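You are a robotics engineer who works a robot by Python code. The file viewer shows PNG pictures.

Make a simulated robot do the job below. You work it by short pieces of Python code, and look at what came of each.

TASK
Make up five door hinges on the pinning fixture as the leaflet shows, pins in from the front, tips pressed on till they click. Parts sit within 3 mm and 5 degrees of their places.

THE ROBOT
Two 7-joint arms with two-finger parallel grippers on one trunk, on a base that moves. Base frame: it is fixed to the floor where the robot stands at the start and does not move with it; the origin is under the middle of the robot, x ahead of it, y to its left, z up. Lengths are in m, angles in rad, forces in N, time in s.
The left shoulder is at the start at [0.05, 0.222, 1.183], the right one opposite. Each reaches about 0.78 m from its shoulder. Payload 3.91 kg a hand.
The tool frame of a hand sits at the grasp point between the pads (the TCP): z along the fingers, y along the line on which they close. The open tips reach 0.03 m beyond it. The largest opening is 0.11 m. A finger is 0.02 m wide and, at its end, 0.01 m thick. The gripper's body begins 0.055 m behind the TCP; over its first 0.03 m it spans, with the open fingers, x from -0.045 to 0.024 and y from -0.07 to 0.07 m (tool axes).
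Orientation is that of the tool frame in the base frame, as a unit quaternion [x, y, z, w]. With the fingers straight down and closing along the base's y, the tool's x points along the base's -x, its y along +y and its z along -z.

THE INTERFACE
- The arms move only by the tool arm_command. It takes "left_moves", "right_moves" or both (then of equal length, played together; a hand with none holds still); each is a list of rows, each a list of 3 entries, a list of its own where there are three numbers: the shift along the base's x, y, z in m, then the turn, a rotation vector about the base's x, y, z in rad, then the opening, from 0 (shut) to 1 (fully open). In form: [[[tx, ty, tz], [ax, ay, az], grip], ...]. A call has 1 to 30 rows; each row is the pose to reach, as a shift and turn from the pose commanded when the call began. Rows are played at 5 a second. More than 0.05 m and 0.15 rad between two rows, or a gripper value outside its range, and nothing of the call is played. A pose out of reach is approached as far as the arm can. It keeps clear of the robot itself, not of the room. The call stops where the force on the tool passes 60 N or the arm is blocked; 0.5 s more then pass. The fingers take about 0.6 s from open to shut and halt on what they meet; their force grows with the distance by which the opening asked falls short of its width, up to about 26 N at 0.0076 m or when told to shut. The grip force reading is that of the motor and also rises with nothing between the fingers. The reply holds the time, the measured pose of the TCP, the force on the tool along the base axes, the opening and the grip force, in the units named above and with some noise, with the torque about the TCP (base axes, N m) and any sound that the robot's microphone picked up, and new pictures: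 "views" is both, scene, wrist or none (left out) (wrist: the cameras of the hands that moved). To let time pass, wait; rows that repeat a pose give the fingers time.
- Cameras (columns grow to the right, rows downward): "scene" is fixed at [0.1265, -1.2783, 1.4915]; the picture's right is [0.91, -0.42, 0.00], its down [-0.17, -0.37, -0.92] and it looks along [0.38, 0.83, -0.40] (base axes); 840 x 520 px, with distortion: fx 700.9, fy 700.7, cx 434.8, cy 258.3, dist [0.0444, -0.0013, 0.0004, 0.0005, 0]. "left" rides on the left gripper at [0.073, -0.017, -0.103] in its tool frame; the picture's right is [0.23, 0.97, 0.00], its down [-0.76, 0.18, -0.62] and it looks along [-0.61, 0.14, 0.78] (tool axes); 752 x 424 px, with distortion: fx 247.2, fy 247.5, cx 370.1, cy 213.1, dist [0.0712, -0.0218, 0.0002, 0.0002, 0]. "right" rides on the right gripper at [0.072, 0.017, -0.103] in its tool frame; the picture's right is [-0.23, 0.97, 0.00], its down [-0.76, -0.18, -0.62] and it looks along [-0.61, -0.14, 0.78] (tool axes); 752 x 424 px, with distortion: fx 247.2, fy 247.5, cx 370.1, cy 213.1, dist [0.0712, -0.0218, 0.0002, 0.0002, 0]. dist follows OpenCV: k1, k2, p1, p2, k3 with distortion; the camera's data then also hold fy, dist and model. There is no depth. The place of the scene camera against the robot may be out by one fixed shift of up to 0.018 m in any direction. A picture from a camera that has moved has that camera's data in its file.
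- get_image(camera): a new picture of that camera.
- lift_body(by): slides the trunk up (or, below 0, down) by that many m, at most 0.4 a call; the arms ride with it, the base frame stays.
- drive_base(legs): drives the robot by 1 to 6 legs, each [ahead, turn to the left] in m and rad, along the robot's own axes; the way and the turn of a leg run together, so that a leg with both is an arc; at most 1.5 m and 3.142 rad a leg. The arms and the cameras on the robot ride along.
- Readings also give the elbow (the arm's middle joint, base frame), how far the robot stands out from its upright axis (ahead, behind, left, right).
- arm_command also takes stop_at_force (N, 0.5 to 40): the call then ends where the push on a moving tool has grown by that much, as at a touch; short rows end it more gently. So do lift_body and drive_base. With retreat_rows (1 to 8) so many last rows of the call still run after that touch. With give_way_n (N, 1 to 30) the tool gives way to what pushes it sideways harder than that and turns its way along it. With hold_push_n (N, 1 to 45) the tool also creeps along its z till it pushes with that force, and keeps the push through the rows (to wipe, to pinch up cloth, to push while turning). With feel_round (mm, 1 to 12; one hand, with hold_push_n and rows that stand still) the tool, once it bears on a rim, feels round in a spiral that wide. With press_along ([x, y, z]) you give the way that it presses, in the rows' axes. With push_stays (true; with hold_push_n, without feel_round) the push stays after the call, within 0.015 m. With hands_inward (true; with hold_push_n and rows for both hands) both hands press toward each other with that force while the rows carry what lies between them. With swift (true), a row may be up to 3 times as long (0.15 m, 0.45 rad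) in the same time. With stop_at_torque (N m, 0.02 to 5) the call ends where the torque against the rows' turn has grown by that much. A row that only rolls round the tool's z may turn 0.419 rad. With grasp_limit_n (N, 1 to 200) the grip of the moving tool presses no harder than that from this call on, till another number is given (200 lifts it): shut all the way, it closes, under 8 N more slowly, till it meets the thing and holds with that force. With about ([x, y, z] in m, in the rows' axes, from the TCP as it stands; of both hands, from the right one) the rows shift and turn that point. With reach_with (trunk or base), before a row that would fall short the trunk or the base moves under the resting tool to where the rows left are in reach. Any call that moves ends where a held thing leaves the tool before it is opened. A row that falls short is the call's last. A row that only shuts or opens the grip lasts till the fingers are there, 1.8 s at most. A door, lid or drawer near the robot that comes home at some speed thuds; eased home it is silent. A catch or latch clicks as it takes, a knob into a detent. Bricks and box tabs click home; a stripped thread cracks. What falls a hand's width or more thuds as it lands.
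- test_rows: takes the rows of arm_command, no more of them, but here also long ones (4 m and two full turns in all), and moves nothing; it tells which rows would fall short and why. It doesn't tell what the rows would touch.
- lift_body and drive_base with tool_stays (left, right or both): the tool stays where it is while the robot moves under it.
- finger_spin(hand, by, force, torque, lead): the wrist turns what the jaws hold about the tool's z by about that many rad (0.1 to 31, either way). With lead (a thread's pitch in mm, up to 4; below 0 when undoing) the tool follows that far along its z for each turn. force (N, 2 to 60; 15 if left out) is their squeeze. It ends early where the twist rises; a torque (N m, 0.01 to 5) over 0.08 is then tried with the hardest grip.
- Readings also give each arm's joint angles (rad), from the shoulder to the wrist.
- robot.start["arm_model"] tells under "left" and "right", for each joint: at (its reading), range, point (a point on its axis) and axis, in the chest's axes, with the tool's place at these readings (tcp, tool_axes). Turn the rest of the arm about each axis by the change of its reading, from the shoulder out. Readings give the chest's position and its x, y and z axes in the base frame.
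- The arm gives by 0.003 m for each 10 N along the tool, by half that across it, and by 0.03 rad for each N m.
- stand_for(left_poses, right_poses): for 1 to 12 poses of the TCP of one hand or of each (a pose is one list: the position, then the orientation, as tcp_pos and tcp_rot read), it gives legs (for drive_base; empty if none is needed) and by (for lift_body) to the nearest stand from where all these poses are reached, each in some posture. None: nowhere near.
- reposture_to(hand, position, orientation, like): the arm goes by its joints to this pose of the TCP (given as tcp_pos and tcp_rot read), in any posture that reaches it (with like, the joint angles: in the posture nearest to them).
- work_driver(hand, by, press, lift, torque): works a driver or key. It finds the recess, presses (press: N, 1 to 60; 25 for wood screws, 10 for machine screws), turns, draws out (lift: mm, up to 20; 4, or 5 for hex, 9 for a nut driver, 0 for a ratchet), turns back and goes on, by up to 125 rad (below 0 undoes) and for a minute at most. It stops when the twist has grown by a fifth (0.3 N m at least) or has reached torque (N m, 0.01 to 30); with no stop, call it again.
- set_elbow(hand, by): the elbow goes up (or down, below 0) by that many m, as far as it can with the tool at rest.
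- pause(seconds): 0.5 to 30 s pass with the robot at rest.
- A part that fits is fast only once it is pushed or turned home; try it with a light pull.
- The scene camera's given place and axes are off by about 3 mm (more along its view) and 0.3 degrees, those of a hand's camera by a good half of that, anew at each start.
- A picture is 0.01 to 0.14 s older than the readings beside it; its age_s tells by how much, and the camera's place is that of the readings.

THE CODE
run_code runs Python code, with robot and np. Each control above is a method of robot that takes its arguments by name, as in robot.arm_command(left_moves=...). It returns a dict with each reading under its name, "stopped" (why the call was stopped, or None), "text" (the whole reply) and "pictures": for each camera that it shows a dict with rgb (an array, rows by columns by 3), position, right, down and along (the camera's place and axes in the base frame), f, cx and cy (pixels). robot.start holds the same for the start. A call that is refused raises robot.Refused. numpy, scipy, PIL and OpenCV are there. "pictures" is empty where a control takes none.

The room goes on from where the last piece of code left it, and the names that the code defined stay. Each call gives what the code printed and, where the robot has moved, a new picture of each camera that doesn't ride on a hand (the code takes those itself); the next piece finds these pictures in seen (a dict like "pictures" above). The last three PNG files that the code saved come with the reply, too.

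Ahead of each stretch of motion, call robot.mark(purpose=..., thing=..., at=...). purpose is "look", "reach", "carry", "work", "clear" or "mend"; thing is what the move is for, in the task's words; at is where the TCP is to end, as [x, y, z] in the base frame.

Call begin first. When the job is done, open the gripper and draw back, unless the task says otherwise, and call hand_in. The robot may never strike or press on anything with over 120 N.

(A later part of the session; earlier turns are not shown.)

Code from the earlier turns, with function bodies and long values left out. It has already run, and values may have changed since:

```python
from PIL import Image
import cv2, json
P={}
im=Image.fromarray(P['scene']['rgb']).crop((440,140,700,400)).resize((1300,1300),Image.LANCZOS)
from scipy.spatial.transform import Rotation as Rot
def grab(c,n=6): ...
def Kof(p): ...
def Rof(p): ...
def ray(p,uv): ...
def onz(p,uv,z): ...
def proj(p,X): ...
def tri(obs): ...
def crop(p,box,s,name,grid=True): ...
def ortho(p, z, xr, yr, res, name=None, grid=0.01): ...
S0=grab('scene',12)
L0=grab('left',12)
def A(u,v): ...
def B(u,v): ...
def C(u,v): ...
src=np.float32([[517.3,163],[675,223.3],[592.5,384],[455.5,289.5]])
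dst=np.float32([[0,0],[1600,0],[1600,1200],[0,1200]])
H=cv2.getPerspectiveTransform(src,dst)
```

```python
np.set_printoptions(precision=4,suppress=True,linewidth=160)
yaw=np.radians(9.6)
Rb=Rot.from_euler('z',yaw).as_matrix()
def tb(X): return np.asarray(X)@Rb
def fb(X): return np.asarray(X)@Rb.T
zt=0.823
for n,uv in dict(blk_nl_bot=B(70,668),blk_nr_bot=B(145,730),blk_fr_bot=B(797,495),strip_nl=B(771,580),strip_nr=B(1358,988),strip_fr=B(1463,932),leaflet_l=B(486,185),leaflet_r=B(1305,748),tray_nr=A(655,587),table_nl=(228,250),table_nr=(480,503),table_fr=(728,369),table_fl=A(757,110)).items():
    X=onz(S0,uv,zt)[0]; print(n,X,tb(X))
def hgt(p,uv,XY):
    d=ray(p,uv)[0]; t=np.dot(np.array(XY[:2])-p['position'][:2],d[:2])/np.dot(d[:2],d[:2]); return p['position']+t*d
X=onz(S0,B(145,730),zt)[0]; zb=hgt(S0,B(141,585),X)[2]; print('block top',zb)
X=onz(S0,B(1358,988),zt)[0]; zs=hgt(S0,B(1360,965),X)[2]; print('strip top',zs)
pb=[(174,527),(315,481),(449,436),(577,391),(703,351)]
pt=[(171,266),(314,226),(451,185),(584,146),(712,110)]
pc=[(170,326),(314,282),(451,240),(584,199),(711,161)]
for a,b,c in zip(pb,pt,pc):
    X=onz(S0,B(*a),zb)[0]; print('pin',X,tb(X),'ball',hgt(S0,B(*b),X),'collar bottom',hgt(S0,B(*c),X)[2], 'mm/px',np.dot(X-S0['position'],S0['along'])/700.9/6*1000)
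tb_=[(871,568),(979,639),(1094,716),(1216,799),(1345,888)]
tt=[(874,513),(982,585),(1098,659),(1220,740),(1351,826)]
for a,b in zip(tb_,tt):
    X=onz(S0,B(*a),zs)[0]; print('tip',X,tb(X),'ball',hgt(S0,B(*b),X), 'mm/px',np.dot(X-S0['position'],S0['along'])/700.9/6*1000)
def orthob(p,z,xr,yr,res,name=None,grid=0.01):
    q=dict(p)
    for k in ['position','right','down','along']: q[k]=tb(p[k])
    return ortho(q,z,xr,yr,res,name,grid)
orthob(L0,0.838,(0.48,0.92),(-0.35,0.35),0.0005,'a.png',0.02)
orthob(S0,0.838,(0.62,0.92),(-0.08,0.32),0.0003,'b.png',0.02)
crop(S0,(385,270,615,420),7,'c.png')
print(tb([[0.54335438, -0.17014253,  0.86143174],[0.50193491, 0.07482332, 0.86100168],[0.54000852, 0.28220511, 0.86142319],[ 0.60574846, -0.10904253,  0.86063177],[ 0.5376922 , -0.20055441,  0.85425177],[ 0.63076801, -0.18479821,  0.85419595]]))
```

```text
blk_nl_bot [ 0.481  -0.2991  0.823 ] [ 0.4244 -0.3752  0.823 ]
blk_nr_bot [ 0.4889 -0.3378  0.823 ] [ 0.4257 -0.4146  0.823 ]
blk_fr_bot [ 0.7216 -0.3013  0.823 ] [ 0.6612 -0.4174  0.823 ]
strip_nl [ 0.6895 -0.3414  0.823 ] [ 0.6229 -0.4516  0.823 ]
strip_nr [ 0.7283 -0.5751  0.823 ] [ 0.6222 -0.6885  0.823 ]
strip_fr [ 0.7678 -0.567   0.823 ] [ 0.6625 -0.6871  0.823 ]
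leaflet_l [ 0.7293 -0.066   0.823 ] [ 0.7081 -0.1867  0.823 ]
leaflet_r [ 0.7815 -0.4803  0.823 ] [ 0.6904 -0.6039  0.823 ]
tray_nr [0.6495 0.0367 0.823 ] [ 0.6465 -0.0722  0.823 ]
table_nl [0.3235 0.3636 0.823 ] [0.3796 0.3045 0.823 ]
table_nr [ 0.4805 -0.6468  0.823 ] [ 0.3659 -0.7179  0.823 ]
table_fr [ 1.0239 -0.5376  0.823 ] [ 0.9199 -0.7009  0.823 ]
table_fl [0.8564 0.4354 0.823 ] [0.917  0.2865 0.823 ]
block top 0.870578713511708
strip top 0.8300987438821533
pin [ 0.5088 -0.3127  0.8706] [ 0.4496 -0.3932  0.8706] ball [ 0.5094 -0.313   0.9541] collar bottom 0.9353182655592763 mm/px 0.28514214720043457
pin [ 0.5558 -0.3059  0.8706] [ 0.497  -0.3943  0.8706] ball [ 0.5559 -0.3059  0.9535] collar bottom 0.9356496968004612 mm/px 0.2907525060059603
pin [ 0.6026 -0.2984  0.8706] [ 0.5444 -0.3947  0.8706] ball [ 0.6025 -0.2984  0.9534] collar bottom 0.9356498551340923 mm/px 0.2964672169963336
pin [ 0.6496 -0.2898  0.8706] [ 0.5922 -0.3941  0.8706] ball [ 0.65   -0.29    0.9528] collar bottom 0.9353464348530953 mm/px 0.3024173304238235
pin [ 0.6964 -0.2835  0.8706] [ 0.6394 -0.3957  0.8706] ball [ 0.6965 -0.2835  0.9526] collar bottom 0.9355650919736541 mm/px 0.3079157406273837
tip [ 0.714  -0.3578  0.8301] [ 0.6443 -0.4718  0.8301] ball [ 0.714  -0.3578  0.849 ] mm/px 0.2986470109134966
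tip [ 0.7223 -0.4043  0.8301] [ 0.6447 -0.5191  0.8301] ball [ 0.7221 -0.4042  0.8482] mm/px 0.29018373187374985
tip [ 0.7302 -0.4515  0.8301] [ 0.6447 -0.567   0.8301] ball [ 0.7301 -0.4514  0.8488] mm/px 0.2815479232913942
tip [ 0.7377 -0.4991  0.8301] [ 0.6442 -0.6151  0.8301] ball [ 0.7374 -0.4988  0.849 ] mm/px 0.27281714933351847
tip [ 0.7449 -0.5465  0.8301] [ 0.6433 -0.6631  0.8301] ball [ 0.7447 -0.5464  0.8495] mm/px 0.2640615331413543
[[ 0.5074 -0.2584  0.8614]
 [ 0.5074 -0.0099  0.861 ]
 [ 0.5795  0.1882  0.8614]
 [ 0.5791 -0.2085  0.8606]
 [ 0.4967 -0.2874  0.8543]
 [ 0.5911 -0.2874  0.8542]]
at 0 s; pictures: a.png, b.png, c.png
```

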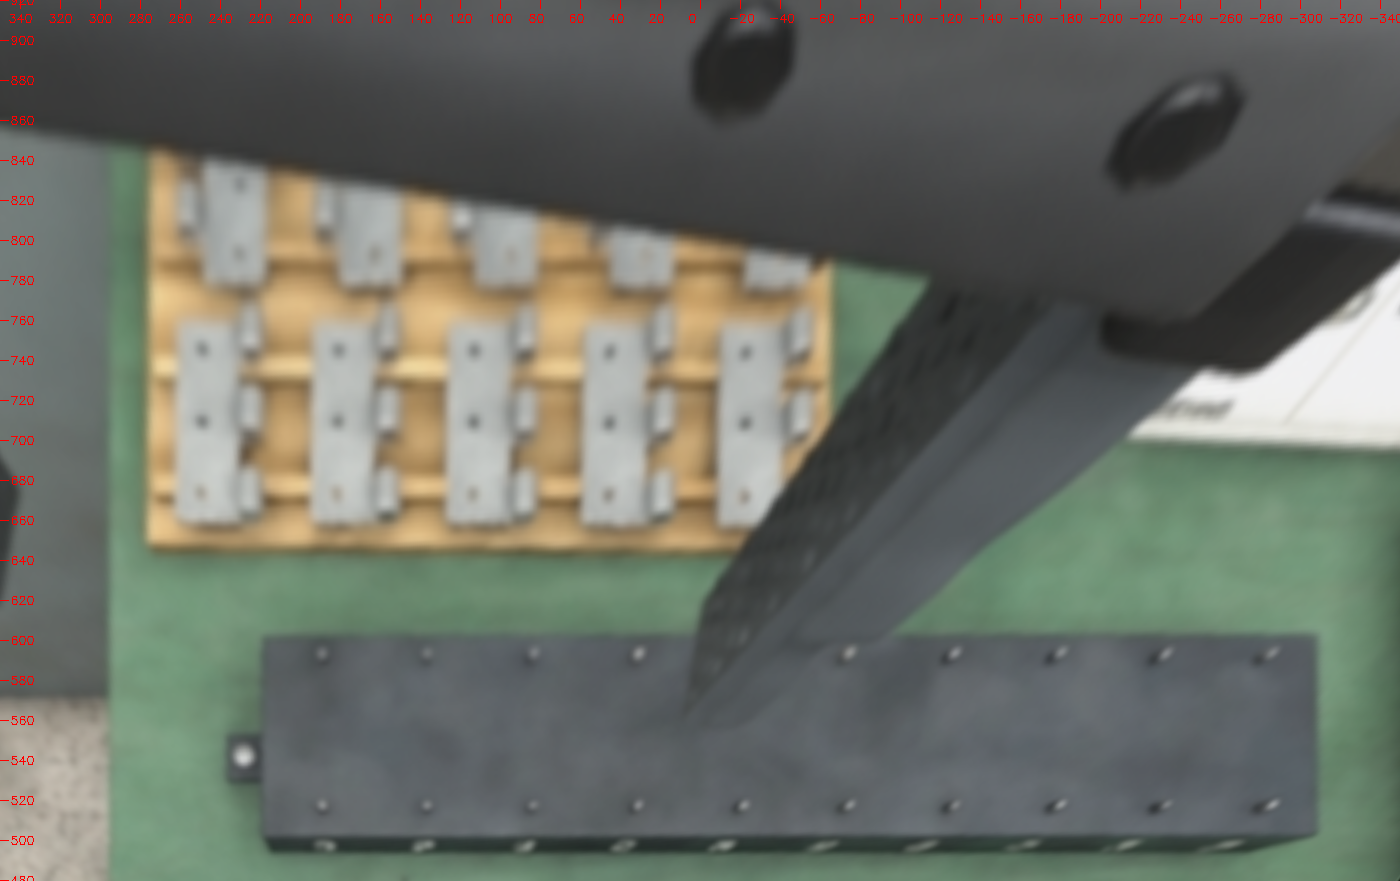

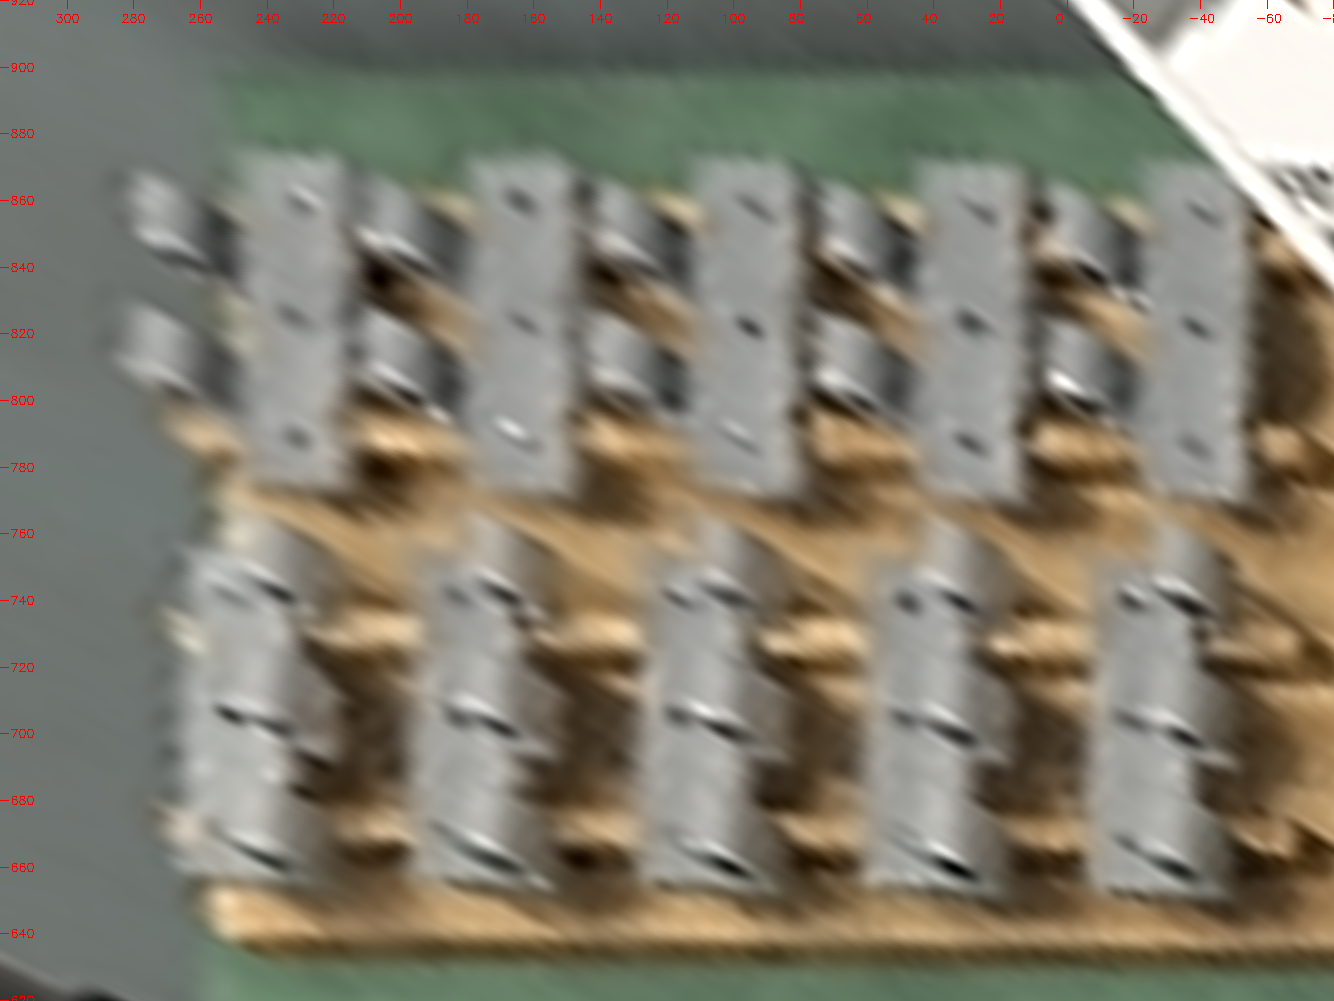

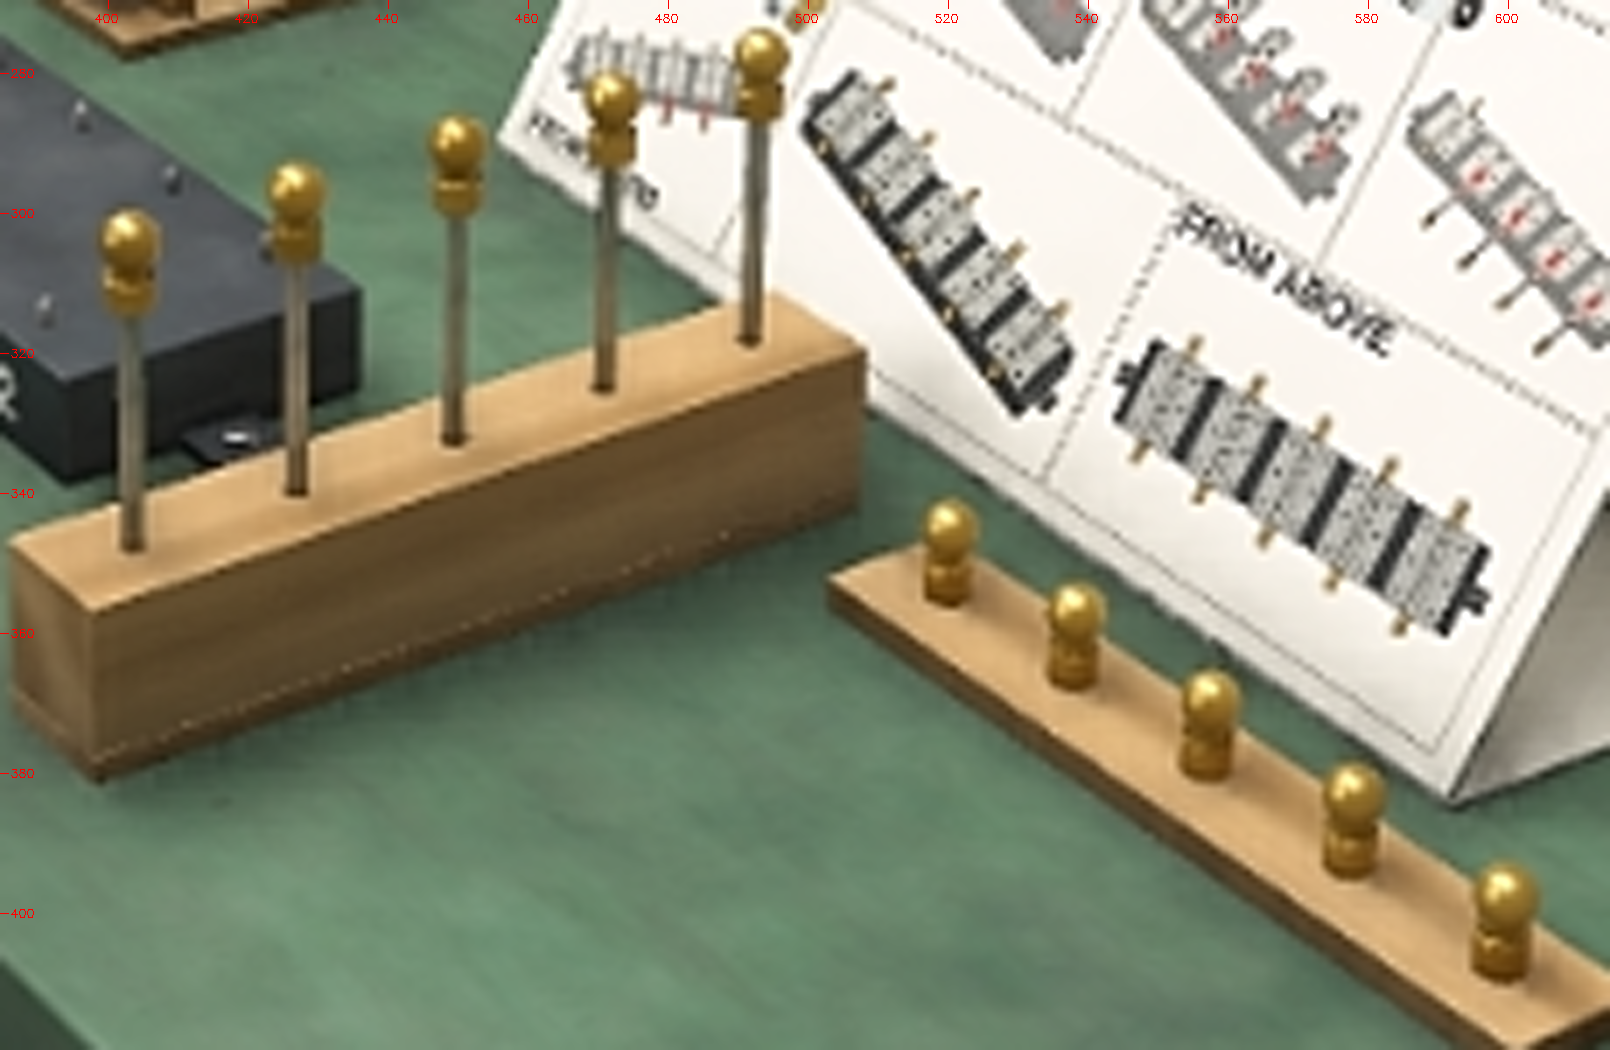

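```python
def Rtool(zdir,xhint):
    z=np.array(zdir,float); z/=np.linalg.norm(z)
    x=np.array(xhint,float); x-=z*np.dot(x,z); x/=np.linalg.norm(x)
    return np.array([x,np.cross(z,x),z]).T
def poseB(p,R): return list(map(float,fb(p)))+list(map(float,Rot.from_matrix(Rb@R).as_quat()))
Rl=Rtool([0,0,-1],[0,1,0]); Rl2=Rtool([0,0,-1],[0,-1,0])
for R in (Rl,Rl2):
  for ps in ([[0.706,0.249,0.862],[0.543,0.188,0.88]],[[0.823,0.23,0.862],[0.543,0.138,0.88]],[[0.823,-0.04,0.862],[0.543,-0.258,0.88]],[[0.823,0.23,0.862],[0.823,-0.04,0.862],[0.543,-0.258,0.88],[0.543,0.188,0.88]]):
    r=robot.stand_for(left_poses=[poseB(p,R) for p in ps]); print(r['text'])
print(onz(S0,(187,440),0.4), onz(S0,(187,440),0.5), onz(S0,(187,440),0.6))
print('shelf',[ (z,tb(onz(S0,(318,402),z))[0]) for z in (0.2,0.25,0.3,0.35,0.4)])
print('leg foot',tb(onz(S0,(280,515),0))[0])
crop(S0,(0,230,480,520),3,'a.png')
```

```text
legs: [[0.0, 0.464], [0.1677, 0.0], [0.0, -0.464]]
by: -0.1
legs: [[0.0, 0.464], [0.1677, 0.0], [0.0, -0.988]]
by: 0.0
legs: [[0.15, 0.0], [0.0, -1.047]]
by: 0.0
legs: [[0.0, 0.464], [0.1677, 0.0], [0.0, -1.511]]
by: 0.0
legs: [[0.0, 0.464], [0.1677, 0.0], [0.0, -0.464]]
by: -0.1
legs: [[0.0, 0.464], [0.1677, 0.0], [0.0, -0.988]]
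by: 0.0
legs: [[0.15, 0.0], [0.0, -1.047]]
by: 0.0
legs: [[0.0, 0.464], [0.1677, 0.0], [0.0, -1.511]]
by: 0.0
[[0.1585 0.2379 0.4   ]] [[0.1555 0.099  0.5   ]] [[ 0.1526 -0.0399  0.6   ]]
shelf [(0.2, array([0.6368, 0.4367, 0.2   ])), (0.25, array([0.6087, 0.3701, 0.25  ])), (0.3, array([0.5806, 0.3036, 0.3   ])), (0.35, array([0.5525, 0.2371, 0.35  ])), (0.4, array([0.5245, 0.1706, 0.4   ]))]
leg foot [0.4212 0.2626 0.    ]
at 0 s; pictures: scene, a.png
```

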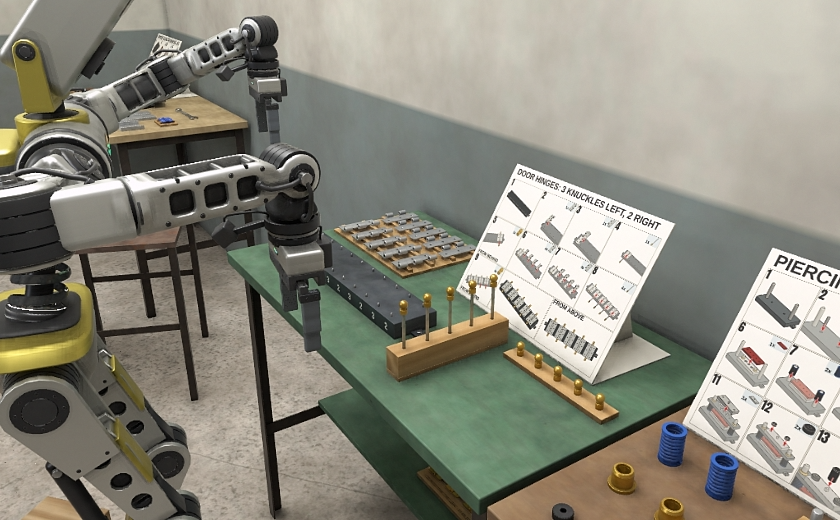

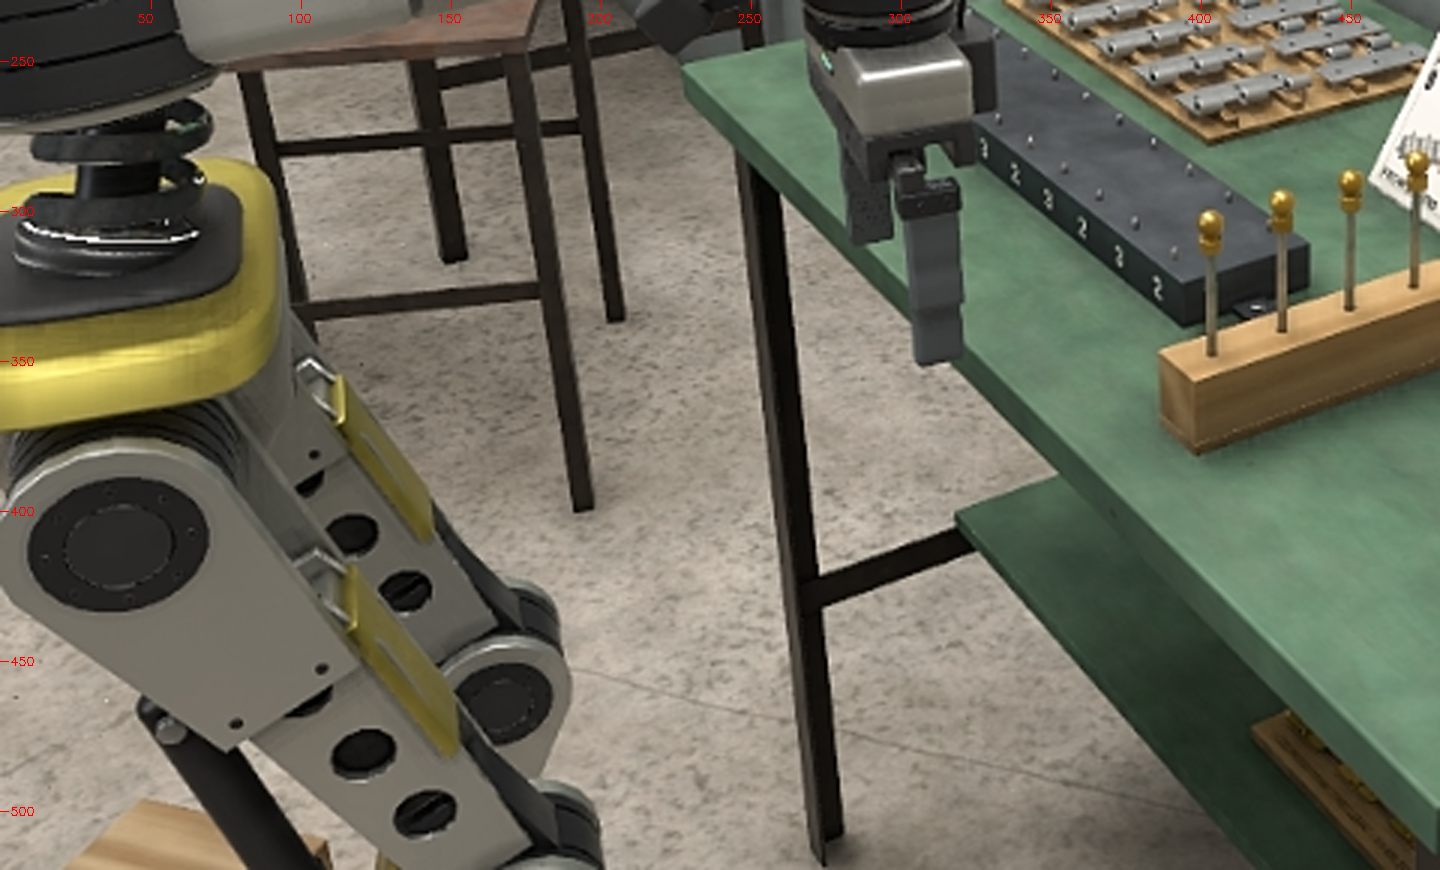

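```python
Rd=Rtool([0,0,-1],[-1,0,0])
for u in (0.6,0.65,0.7,0.75,0.8,0.85,0.9,1.0):
    r=robot.stand_for(left_poses=[poseB([u,0.1,0.87],Rd)],right_poses=[poseB([u,-0.3,0.87],Rd)]); print(u,r['text'].replace('\n',' '))
# the robot's body from the scene camera, on planes y=const
def ony(p,uv,y):
    d=ray(p,uv); t=(y-p['position'][1])/d[:,1]; return p['position']+d*t[:,None]
print('pelvis front',ony(S0,(93,310),0.0),ony(S0,(93,300),0.1))
print('left knee',ony(S0,(190,457),0.1),'right knee',ony(S0,(200,510),-0.1))
print('head',ony(S0,(130,10),0.0))
print('box',onz(S0,(50,497),0.0),onz(S0,(50,497),0.2),onz(S0,(50,497),0.4))
r=robot.test_rows(left_moves=[[[0.16,0.07,-0.285],[0,0,-1.4],1.0]]);print(r['text'])
```

```text
0.6 legs: [[0.15, 0.0]] by: 0.0
0.65 legs: [[0.225, 0.0]] by: 0.0
0.7 legs: [[0.225, 0.0]] by: -0.1
0.75 legs: [[0.225, 0.0]] by: -0.1
0.8 legs: [[0.225, 0.0], [0.0, 0.262]] by: -0.1
0.85 legs: None by: None
0.9 legs: None by: None
1.0 legs: None by: None
pelvis front [[0.0366 0.     0.897 ]] [[0.0333 0.1    0.8714]]
left knee [[0.1559 0.1    0.4527]] right knee [[ 0.154  -0.1     0.4729]]
head [[0.1807 0.     1.4007]]
box [[-0.2237  0.6916  0.    ]] [[-0.1767  0.4275  0.2   ]] [[-0.1298  0.1633  0.4   ]]
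left hand would fall short: row 1 (row 1: joint 7 at its end (1 is at the shoulder); short by 0.203 m and 0.838 rad; another posture of the arm reaches the last pose; with reach_with the robot looks for a place from which the rows are in reach)
at 0 s; pictures: scene
```

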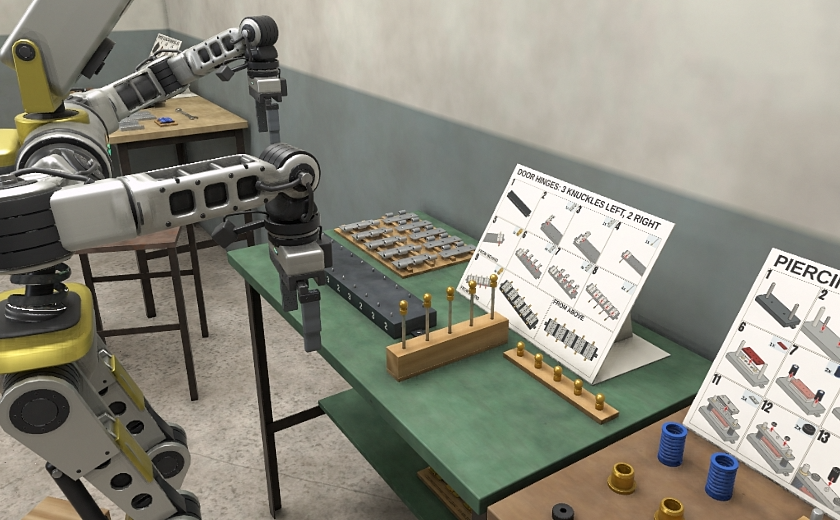

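```python
from scipy.optimize import least_squares
AM=robot.start['arm_model']
def fk(h,q,full=False):
    m=AM[h]; R=np.eye(3); t=np.zeros(3); pts=[]
    for i in range(7):
        a=np.array(m['axis'][i]); a=a/np.linalg.norm(a); p=np.array(m['point'][i])
        pts.append(R@p+t)
        Ri=Rot.from_rotvec(a*(q[i]-m['at'][i])).as_matrix()
        t=R@(p-Ri@p)+t; R=R@Ri
    P_=R@np.array(m['tcp'])+t; RR=R@np.array(m['tool_axes']).T
    return (P_,RR,np.array(pts)) if full else (P_,RR)
for h in ('left','right'):
    for q4 in (0.035,0.3,0.6,1.0,1.5,2.0,2.5):
        q=list(AM[h]['at']); q[3]=q4; _,_,pts=fk(h,q,True); print(h,q4,round(np.linalg.norm(pts[5]-pts[1]),4),end='; ')
    print()
def ik(h,p,R,stand,q0=None,w=0.02):
    # stand = (u,v,heading rel. bench,z chest); p,R in bench frame
    Rs=Rot.from_euler('z',stand[2]).as_matrix()
    pc=Rs.T@(np.array(p)-np.array([stand[0],stand[1],stand[3]])); Rc=Rs.T@R
    rg=np.array(AM[h]['range']); q0=np.array(AM[h]['at'] if q0 is None else q0)
    def f(q):
        P_,RR=fk(h,q)
        return np.r_[(P_-pc)*10,Rot.from_matrix(RR@Rc.T).as_rotvec(),w*(q-q0)]
    s=least_squares(f,np.clip(q0,rg[:,0]+.021,rg[:,1]-.021),bounds=(rg[:,0]+.02,rg[:,1]-.02),max_nfev=60)
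    q=s.x; P_,RR,pts=fk(h,q,True)
    return q,np.linalg.norm(P_-pc),np.linalg.norm(Rot.from_matrix(RR@Rc.T).as_rotvec()),pts@Rs.T+np.array([stand[0],stand[1],stand[3]])
Rleaf=Rtool([0,0,-1],[0,-1,0])
for stand in [(0.222,-0.038,0,1.083),(0.23,-0.04,-0.168,1.083),(0.225,-0.04,-0.35,1.083)]:
    print(stand)
    for p in [[0.706,0.249,0.865],[0.823,0.23,0.865],[0.823,-0.042,0.865],[0.543,0.188,0.88],[0.543,-0.258,0.88]]:
        q,e,er,pts=ik('left',p,Rleaf,stand,q0=[1.6,0.6,-1.3,1.2,-1.4,1.7,-0.5]); print(p,q.round(2),round(e,4),round(er,3),'elbow',pts[3].round(2))
```

```text
left 0.035 0.5863; left 0.3 0.5851; left 0.6 0.5713; left 1.0 0.5332; left 1.5 0.4558; left 2.0 0.3502; left 2.5 0.2228; 
right 0.035 0.5862; right 0.3 0.585; right 0.6 0.5713; right 1.0 0.5331; right 1.5 0.4558; right 2.0 0.3501; right 2.5 0.2228; 
(0.222, -0.038, 0, 1.083)
[0.706, 0.249, 0.865] [ 1.43  0.92 -1.47  1.58 -1.65  1.57 -0.91] 0.0 0.0 elbow [0.47 0.41 1.06]
[0.823, 0.23, 0.865] [ 1.49  0.48 -1.5   0.82 -1.64  1.55 -1.24] 0.0 0.001 elbow [0.54 0.3  1.06]
[0.823, -0.042, 0.865] [ 1.52 -0.31 -1.54  0.16 -1.63  1.49 -1.1 ] 0.002 0.038 elbow [0.55 0.07 1.07]
[0.543, 0.188, 0.88] [ 1.41  1.14 -1.44  2.32 -1.63  1.6  -0.4 ] 0.0 0.001 elbow [0.41 0.45 1.06]
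[0.543, -0.258, 0.88] [ 1.52 -0.38 -1.57  1.25 -1.63  1.47  0.06] 0.0053 0.099 elbow [0.54 0.05 1.07]
(0.23, -0.04, -0.168, 1.083)
[0.706, 0.249, 0.865] [ 1.4   1.24 -1.46  1.79 -1.63  1.54 -0.86] 0.0 0.0 elbow [0.48 0.42 1.07]
[0.823, 0.23, 0.865] [ 1.46  0.86 -1.47  1.17 -1.64  1.55 -1.09] 0.0 0.0 elbow [0.56 0.34 1.06]
[0.823, -0.042, 0.865] [ 1.5   0.19 -1.52  0.85 -1.65  1.55 -0.74] 0.0 0.0 elbow [0.61 0.16 1.06]
[0.543, 0.188, 0.88] [ 1.41  1.44 -1.46  2.48 -1.63  1.55 -0.37] 0.0 0.001 elbow [0.42 0.45 1.08]
[0.543, -0.258, 0.88] [ 1.51 -0.26 -1.55  1.33 -1.64  1.59  0.19] 0.0 0.0 elbow [0.58 0.03 1.07]
(0.225, -0.04, -0.35, 1.083)
[0.706, 0.249, 0.865] [ 1.4   1.55 -1.49  1.91 -1.6   1.49 -0.86] 0.0 0.001 elbow [0.48 0.42 1.08]
[0.823, 0.23, 0.865] [ 1.42  1.17 -1.45  1.35 -1.62  1.54 -1.05] 0.0 0.0 elbow [0.56 0.36 1.07]
[0.823, -0.042, 0.865] [ 1.48  0.53 -1.49  1.15 -1.66  1.56 -0.6 ] 0.0 0.0 elbow [0.64 0.18 1.06]
[0.543, 0.188, 0.88] [ 1.42  1.74 -1.5   2.49 -1.52  1.53 -0.47] 0.0056 0.107 elbow [0.42 0.44 1.09]
[0.543, -0.258, 0.88] [ 1.49 -0.04 -1.53  1.51 -1.65  1.61  0.32] 0.0 0.001 elbow [0.62 0.02 1.06]
at 0 s; pictures: none, as the robot has not moved
```

```python
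crop(S0,(445,150,700,400),5,'a.png')
im=crop(S0,(200,130,350,365),6,None)
# tool-axis marks on the right hand
tp=np.array([0.3117,-0.454,1.0538]); Rt=np.diag([-1,1,-1.])
for X in [(0,0,0),(0,0,-.055),(0,0,-.085),(0,0,-.135),(0,0,-.19),(0.072,0.017,-0.103),(0.1,0.017,-0.103),(-.045,-.07,-.055),(.024,-.07,-.055),(-.045,.07,-.055),(.024,.07,-.055),(0.01,-.055,.03),(-0.01,-.055,.03),(0.01,-.065,.03),(-0.01,-.065,.03),(0.01,.055,.03),(-0.01,.055,.03),(-0.05,0,-.19),(0.05,0,-.19)]:
    uv=proj(S0,tp+Rt@np.array(X))[0]; cv2.circle(im,(int((uv[0]-200+.5)*6),int((uv[1]-130+.5)*6)),3,(255,0,0),-1)
Image.fromarray(im).save('b.png')
cs=np.array([[517.3,163],[675,223.3],[592.3,384.2],[455.5,290.3]])
def f(x):
    u0,v0,ya,lean,W,Hh=x
    a=np.array([np.sin(ya),-np.cos(ya),0]); n=np.array([np.cos(ya),np.sin(ya),0]); up=n*np.sin(lean)+np.array([0,0,np.cos(lean)])
    b=np.array([u0,v0,0.823]); f.C=np.array([b+up*Hh,b+up*Hh+a*W,b+a*W,b])
    return (proj(S0,fb(f.C))-cs).ravel()
s=least_squares(f,[0.708,-0.187,0,0.3,0.42,0.3]); print(s.x,np.degrees(s.x[2:4]),f(s.x)); print(f.C)
```

```text
[ 0.7087 -0.1867 -0.0436  0.5264  0.4178  0.2996] [-2.4959 30.1582] [-0.2105  0.1591  0.1838 -0.1092 -0.1772  0.0158  0.1988 -0.0384]
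[[ 0.859  -0.1932  1.082 ]
 [ 0.8408 -0.6107  1.082 ]
 [ 0.6905 -0.6041  0.823 ]
 [ 0.7087 -0.1867  0.823 ]]
at 0 s; pictures: a.png, b.png
```

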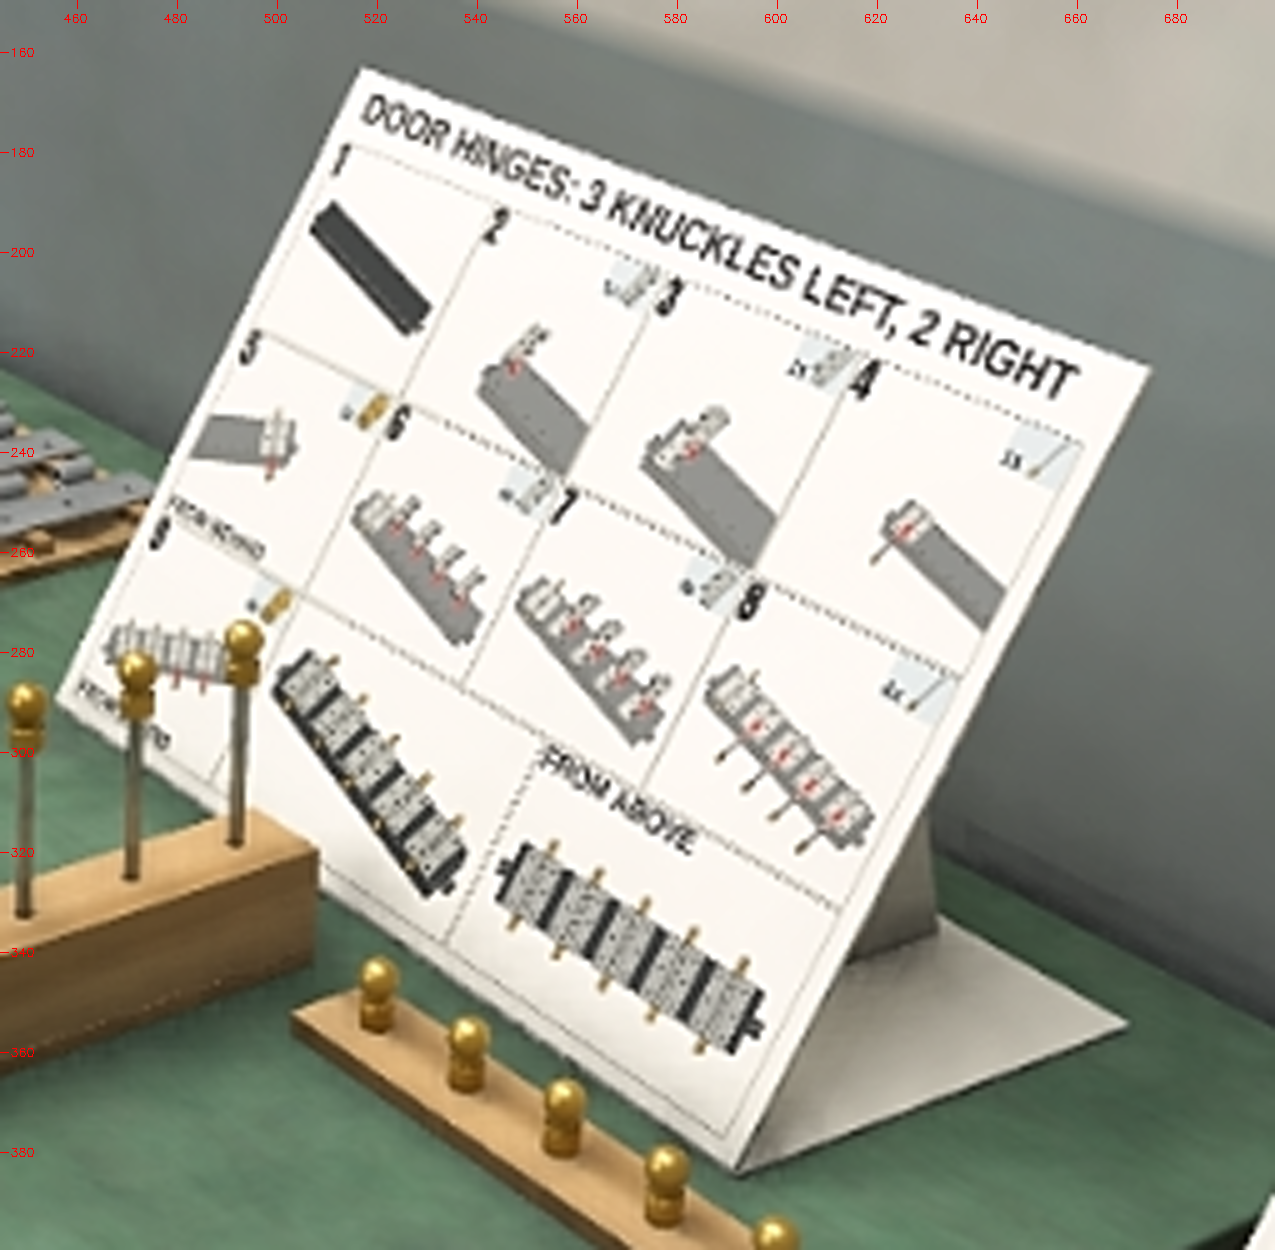

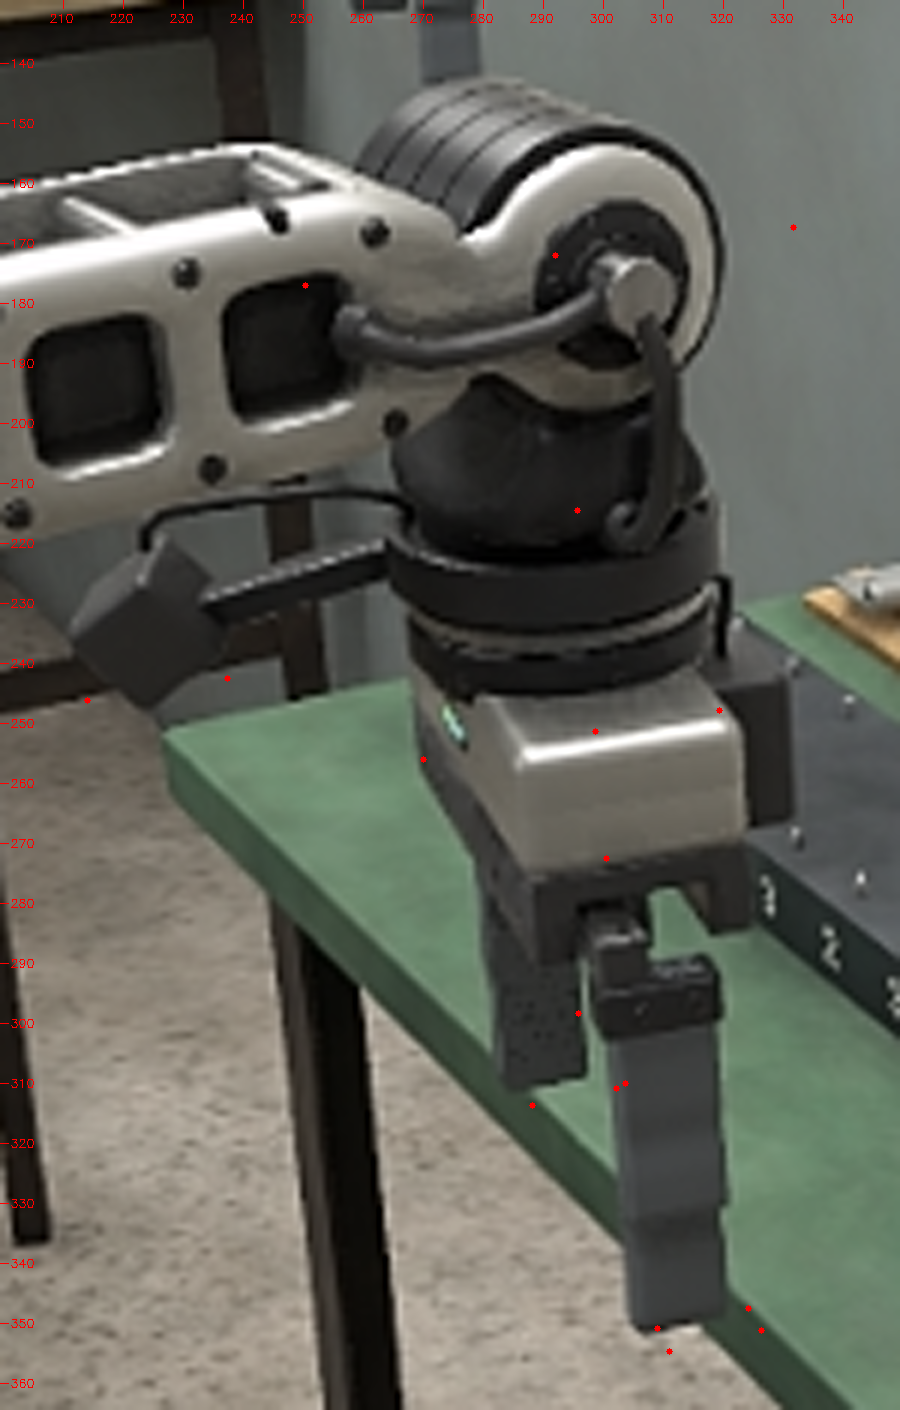

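```python
def marg(h,q):
    rg=np.array(AM[h]['range']); return np.minimum(q-rg[:,0],rg[:,1]-q)
ql=[1.5,0.7,-1.3,1.2,-1.4,1.7,-0.7]
for stand in [(0.205,-0.04,-0.40,1.183),(0.215,-0.05,-0.35,1.183),(0.21,-0.05,-0.35,1.133)]:
    print(stand)
    for p in [[0.706,0.249,0.863],[0.823,0.23,0.863],[0.823,0.094,0.863],[0.823,-0.042,0.863],[0.543,0.188,0.88],[0.543,0.188,0.96],[0.543,-0.258,0.88]]:
        q,e,er,pts=ik('left',p,Rleaf,stand,q0=ql); print(p,q.round(2),round(e,4),round(er,3),'elbow',pts[3].round(2),'sw',round(np.linalg.norm(pts[5]-pts[1]),3))
r=robot.get_image(camera='left'); print(r.keys()); print(r['text'])
```

```text
(0.205, -0.04, -0.4, 1.183)
[0.706, 0.249, 0.863] [ 1.17  1.49 -1.59  1.76 -1.68  1.18 -0.88] 0.0 0.001 elbow [0.49 0.4  1.17] sw 0.404
[0.823, 0.23, 0.863] [ 1.2   1.13 -1.47  1.18 -1.63  1.3  -1.12] 0.0 0.0 elbow [0.56 0.33 1.13] sw 0.51
[0.823, 0.094, 0.863] [ 1.25  0.88 -1.48  1.21 -1.71  1.35 -0.83] 0.0 0.0 elbow [0.6  0.27 1.12] sw 0.505
[0.823, -0.042, 0.863] [ 1.3   0.51 -1.51  0.97 -1.73  1.38 -0.7 ] 0.0 0.0 elbow [0.63 0.16 1.11] sw 0.536
[0.543, 0.188, 0.88] [ 1.16  1.71 -1.73  2.44 -1.99  1.17 -0.36] 0.0 0.001 elbow [0.43 0.43 1.19] sw 0.239
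[0.543, 0.188, 0.96] [ 1.34  1.8  -1.53  2.49 -1.64  1.43 -0.48] 0.0027 0.05 elbow [0.41 0.43 1.2 ] sw 0.225
[0.543, -0.258, 0.88] [ 1.25  0.03 -1.57  1.44 -1.88  1.52  0.24] 0.0 0.001 elbow [0.59 0.03 1.09] sw 0.466
(0.215, -0.05, -0.35, 1.183)
[0.706, 0.249, 0.863] [ 1.17  1.46 -1.57  1.76 -1.69  1.19 -0.9 ] 0.0 0.001 elbow [0.49 0.4  1.16] sw 0.405
[0.823, 0.23, 0.863] [ 1.21  1.09 -1.47  1.17 -1.64  1.31 -1.13] 0.0 0.0 elbow [0.56 0.33 1.13] sw 0.51
[0.823, 0.094, 0.863] [ 1.25  0.84 -1.49  1.21 -1.72  1.35 -0.84] 0.0 0.0 elbow [0.6  0.27 1.12] sw 0.504
[0.823, -0.042, 0.863] [ 1.3   0.47 -1.52  0.99 -1.73  1.38 -0.7 ] 0.0 0.0 elbow [0.63 0.16 1.11] sw 0.534
[0.543, 0.188, 0.88] [ 1.15  1.68 -1.71  2.44 -1.99  1.19 -0.38] 0.0 0.001 elbow [0.43 0.43 1.19] sw 0.239
[0.543, 0.188, 0.96] [ 1.34  1.77 -1.52  2.49 -1.64  1.44 -0.5 ] 0.0026 0.05 elbow [0.4  0.43 1.19] sw 0.225
[0.543, -0.258, 0.88] [ 1.25 -0.   -1.58  1.46 -1.89  1.53  0.25] 0.0 0.001 elbow [0.6  0.03 1.09] sw 0.463
(0.21, -0.05, -0.35, 1.133)
[0.706, 0.249, 0.863] [ 1.26  1.49 -1.51  1.8  -1.65  1.34 -0.91] 0.0 0.001 elbow [0.47 0.4  1.12] sw 0.396
[0.823, 0.23, 0.863] [ 1.3   1.11 -1.44  1.21 -1.64  1.43 -1.12] 0.0 0.0 elbow [0.56 0.33 1.1 ] sw 0.504
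[0.823, 0.094, 0.863] [ 1.34  0.86 -1.46  1.25 -1.69  1.46 -0.83] 0.0 0.0 elbow [0.6  0.27 1.09] sw 0.499
[0.823, -0.042, 0.863] [ 1.38  0.5  -1.49  1.03 -1.71  1.47 -0.69] 0.0 0.0 elbow [0.63 0.17 1.08] sw 0.529
[0.543, 0.188, 0.88] [ 1.27  1.75 -1.6   2.49 -1.8   1.33 -0.45] 0.0001 0.003 elbow [0.41 0.43 1.14] sw 0.225
[0.543, 0.188, 0.96] [ 1.46  1.78 -1.39  2.49 -1.46  1.61 -0.5 ] 0.002 0.037 elbow [0.4  0.43 1.14] sw 0.225
[0.543, -0.258, 0.88] [ 1.35  0.01 -1.54  1.5  -1.79  1.59  0.27] 0.0 0.001 elbow [0.6  0.03 1.07] sw 0.456
dict_keys(['stopped', 'text', 'taken', 'pictures'])
taken
at 0 s; pictures: none, as the robot has not moved
```

```python
LOG=[]
state={}
def upd(r):
    global last
    last=r
    for h in ('left','right'):
        if h+'_tcp_pos' in r:
            state[h]=(tb(np.array(r[h+'_tcp_pos'])),Rb.T@Rot.from_quat(r[h+'_tcp_rot']).as_matrix())
    return r
def show(r,hs=('left','right')):
    print('t',r['time_s'],'stopped',r['stopped'])
    for h in hs:
        print(h,'p',tb(np.array(r[h+'_tcp_pos'])),'F',tb(np.array(r[h+'_wrist_force'])).round(1),'M',tb(np.array(r[h+'_moment'])).round(2),'w',r[h+'_width'],'gf',r[h+'_finger_force'],'q',np.round(r[h+'_joint angles'],2))
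    std=('time_s','left_','right_','trunk travel','robot x','stands out','chest ')
    for l in r['text'].split('\n'):
        if not l.startswith(std): print('  >',l)
robot.mark(purpose='reach',thing='first 3-knuckle leaf',at=[0.636,0.245,1.15])
r=upd(robot.drive_base(legs=[[0.21,0.0]])); print(r['text'])
L1=grab('left',10); R1=grab('right',10); S1=grab('scene',10)
crop(L1,(0,0,752,300),2,'a.png'); crop(R1,(0,0,752,300),2,'b.png')
```

```text
time_s: 1.5
left_tcp_pos: [0.639, 0.2436, 1.1481]
left_tcp_rot: [0.0, 1.0, 0.0, -0.001]
left_wrist_force: [0.4, -0.9, -0.5]
left_moment: [0.01, 0.01, -0.02]
left_width: 0.1101
left_finger_force: 0.1
left_joint angles: [1.766, 0.892, -1.309, 1.738, -1.365, 1.955, -2.236]
left_elbow: [0.4605, 0.4424, 1.2276]
right_tcp_pos: [0.5226, -0.4541, 1.0536]
right_tcp_rot: [0.001, 1.0, 0.0, -0.002]
right_wrist_force: [0.0, 0.1, 0.2]
right_moment: [0.02, 0.01, -0.01]
right_width: 0.11
right_finger_force: 0.1
right_joint angles: [0.667, 1.789, -0.585, 1.981, 1.765, -1.59, 0.284]
right_elbow: [0.2414, -0.5173, 1.2332]
trunk travel left (down, up): [-0.425, 0.057]
robot x, y, heading: [0.2089, 0.0001, 0.002]
stands out: [0.477, 0.293, 0.51, 0.577]
chest position: [0.2134, 0.0, 1.1831]
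chest axes: [[1.0, -0.0014, -0.0022], [0.0014, 1.0, 0.0001], [0.0022, -0.0001, 1.0]]
at 1 s; pictures: scene, a.png, b.png
```

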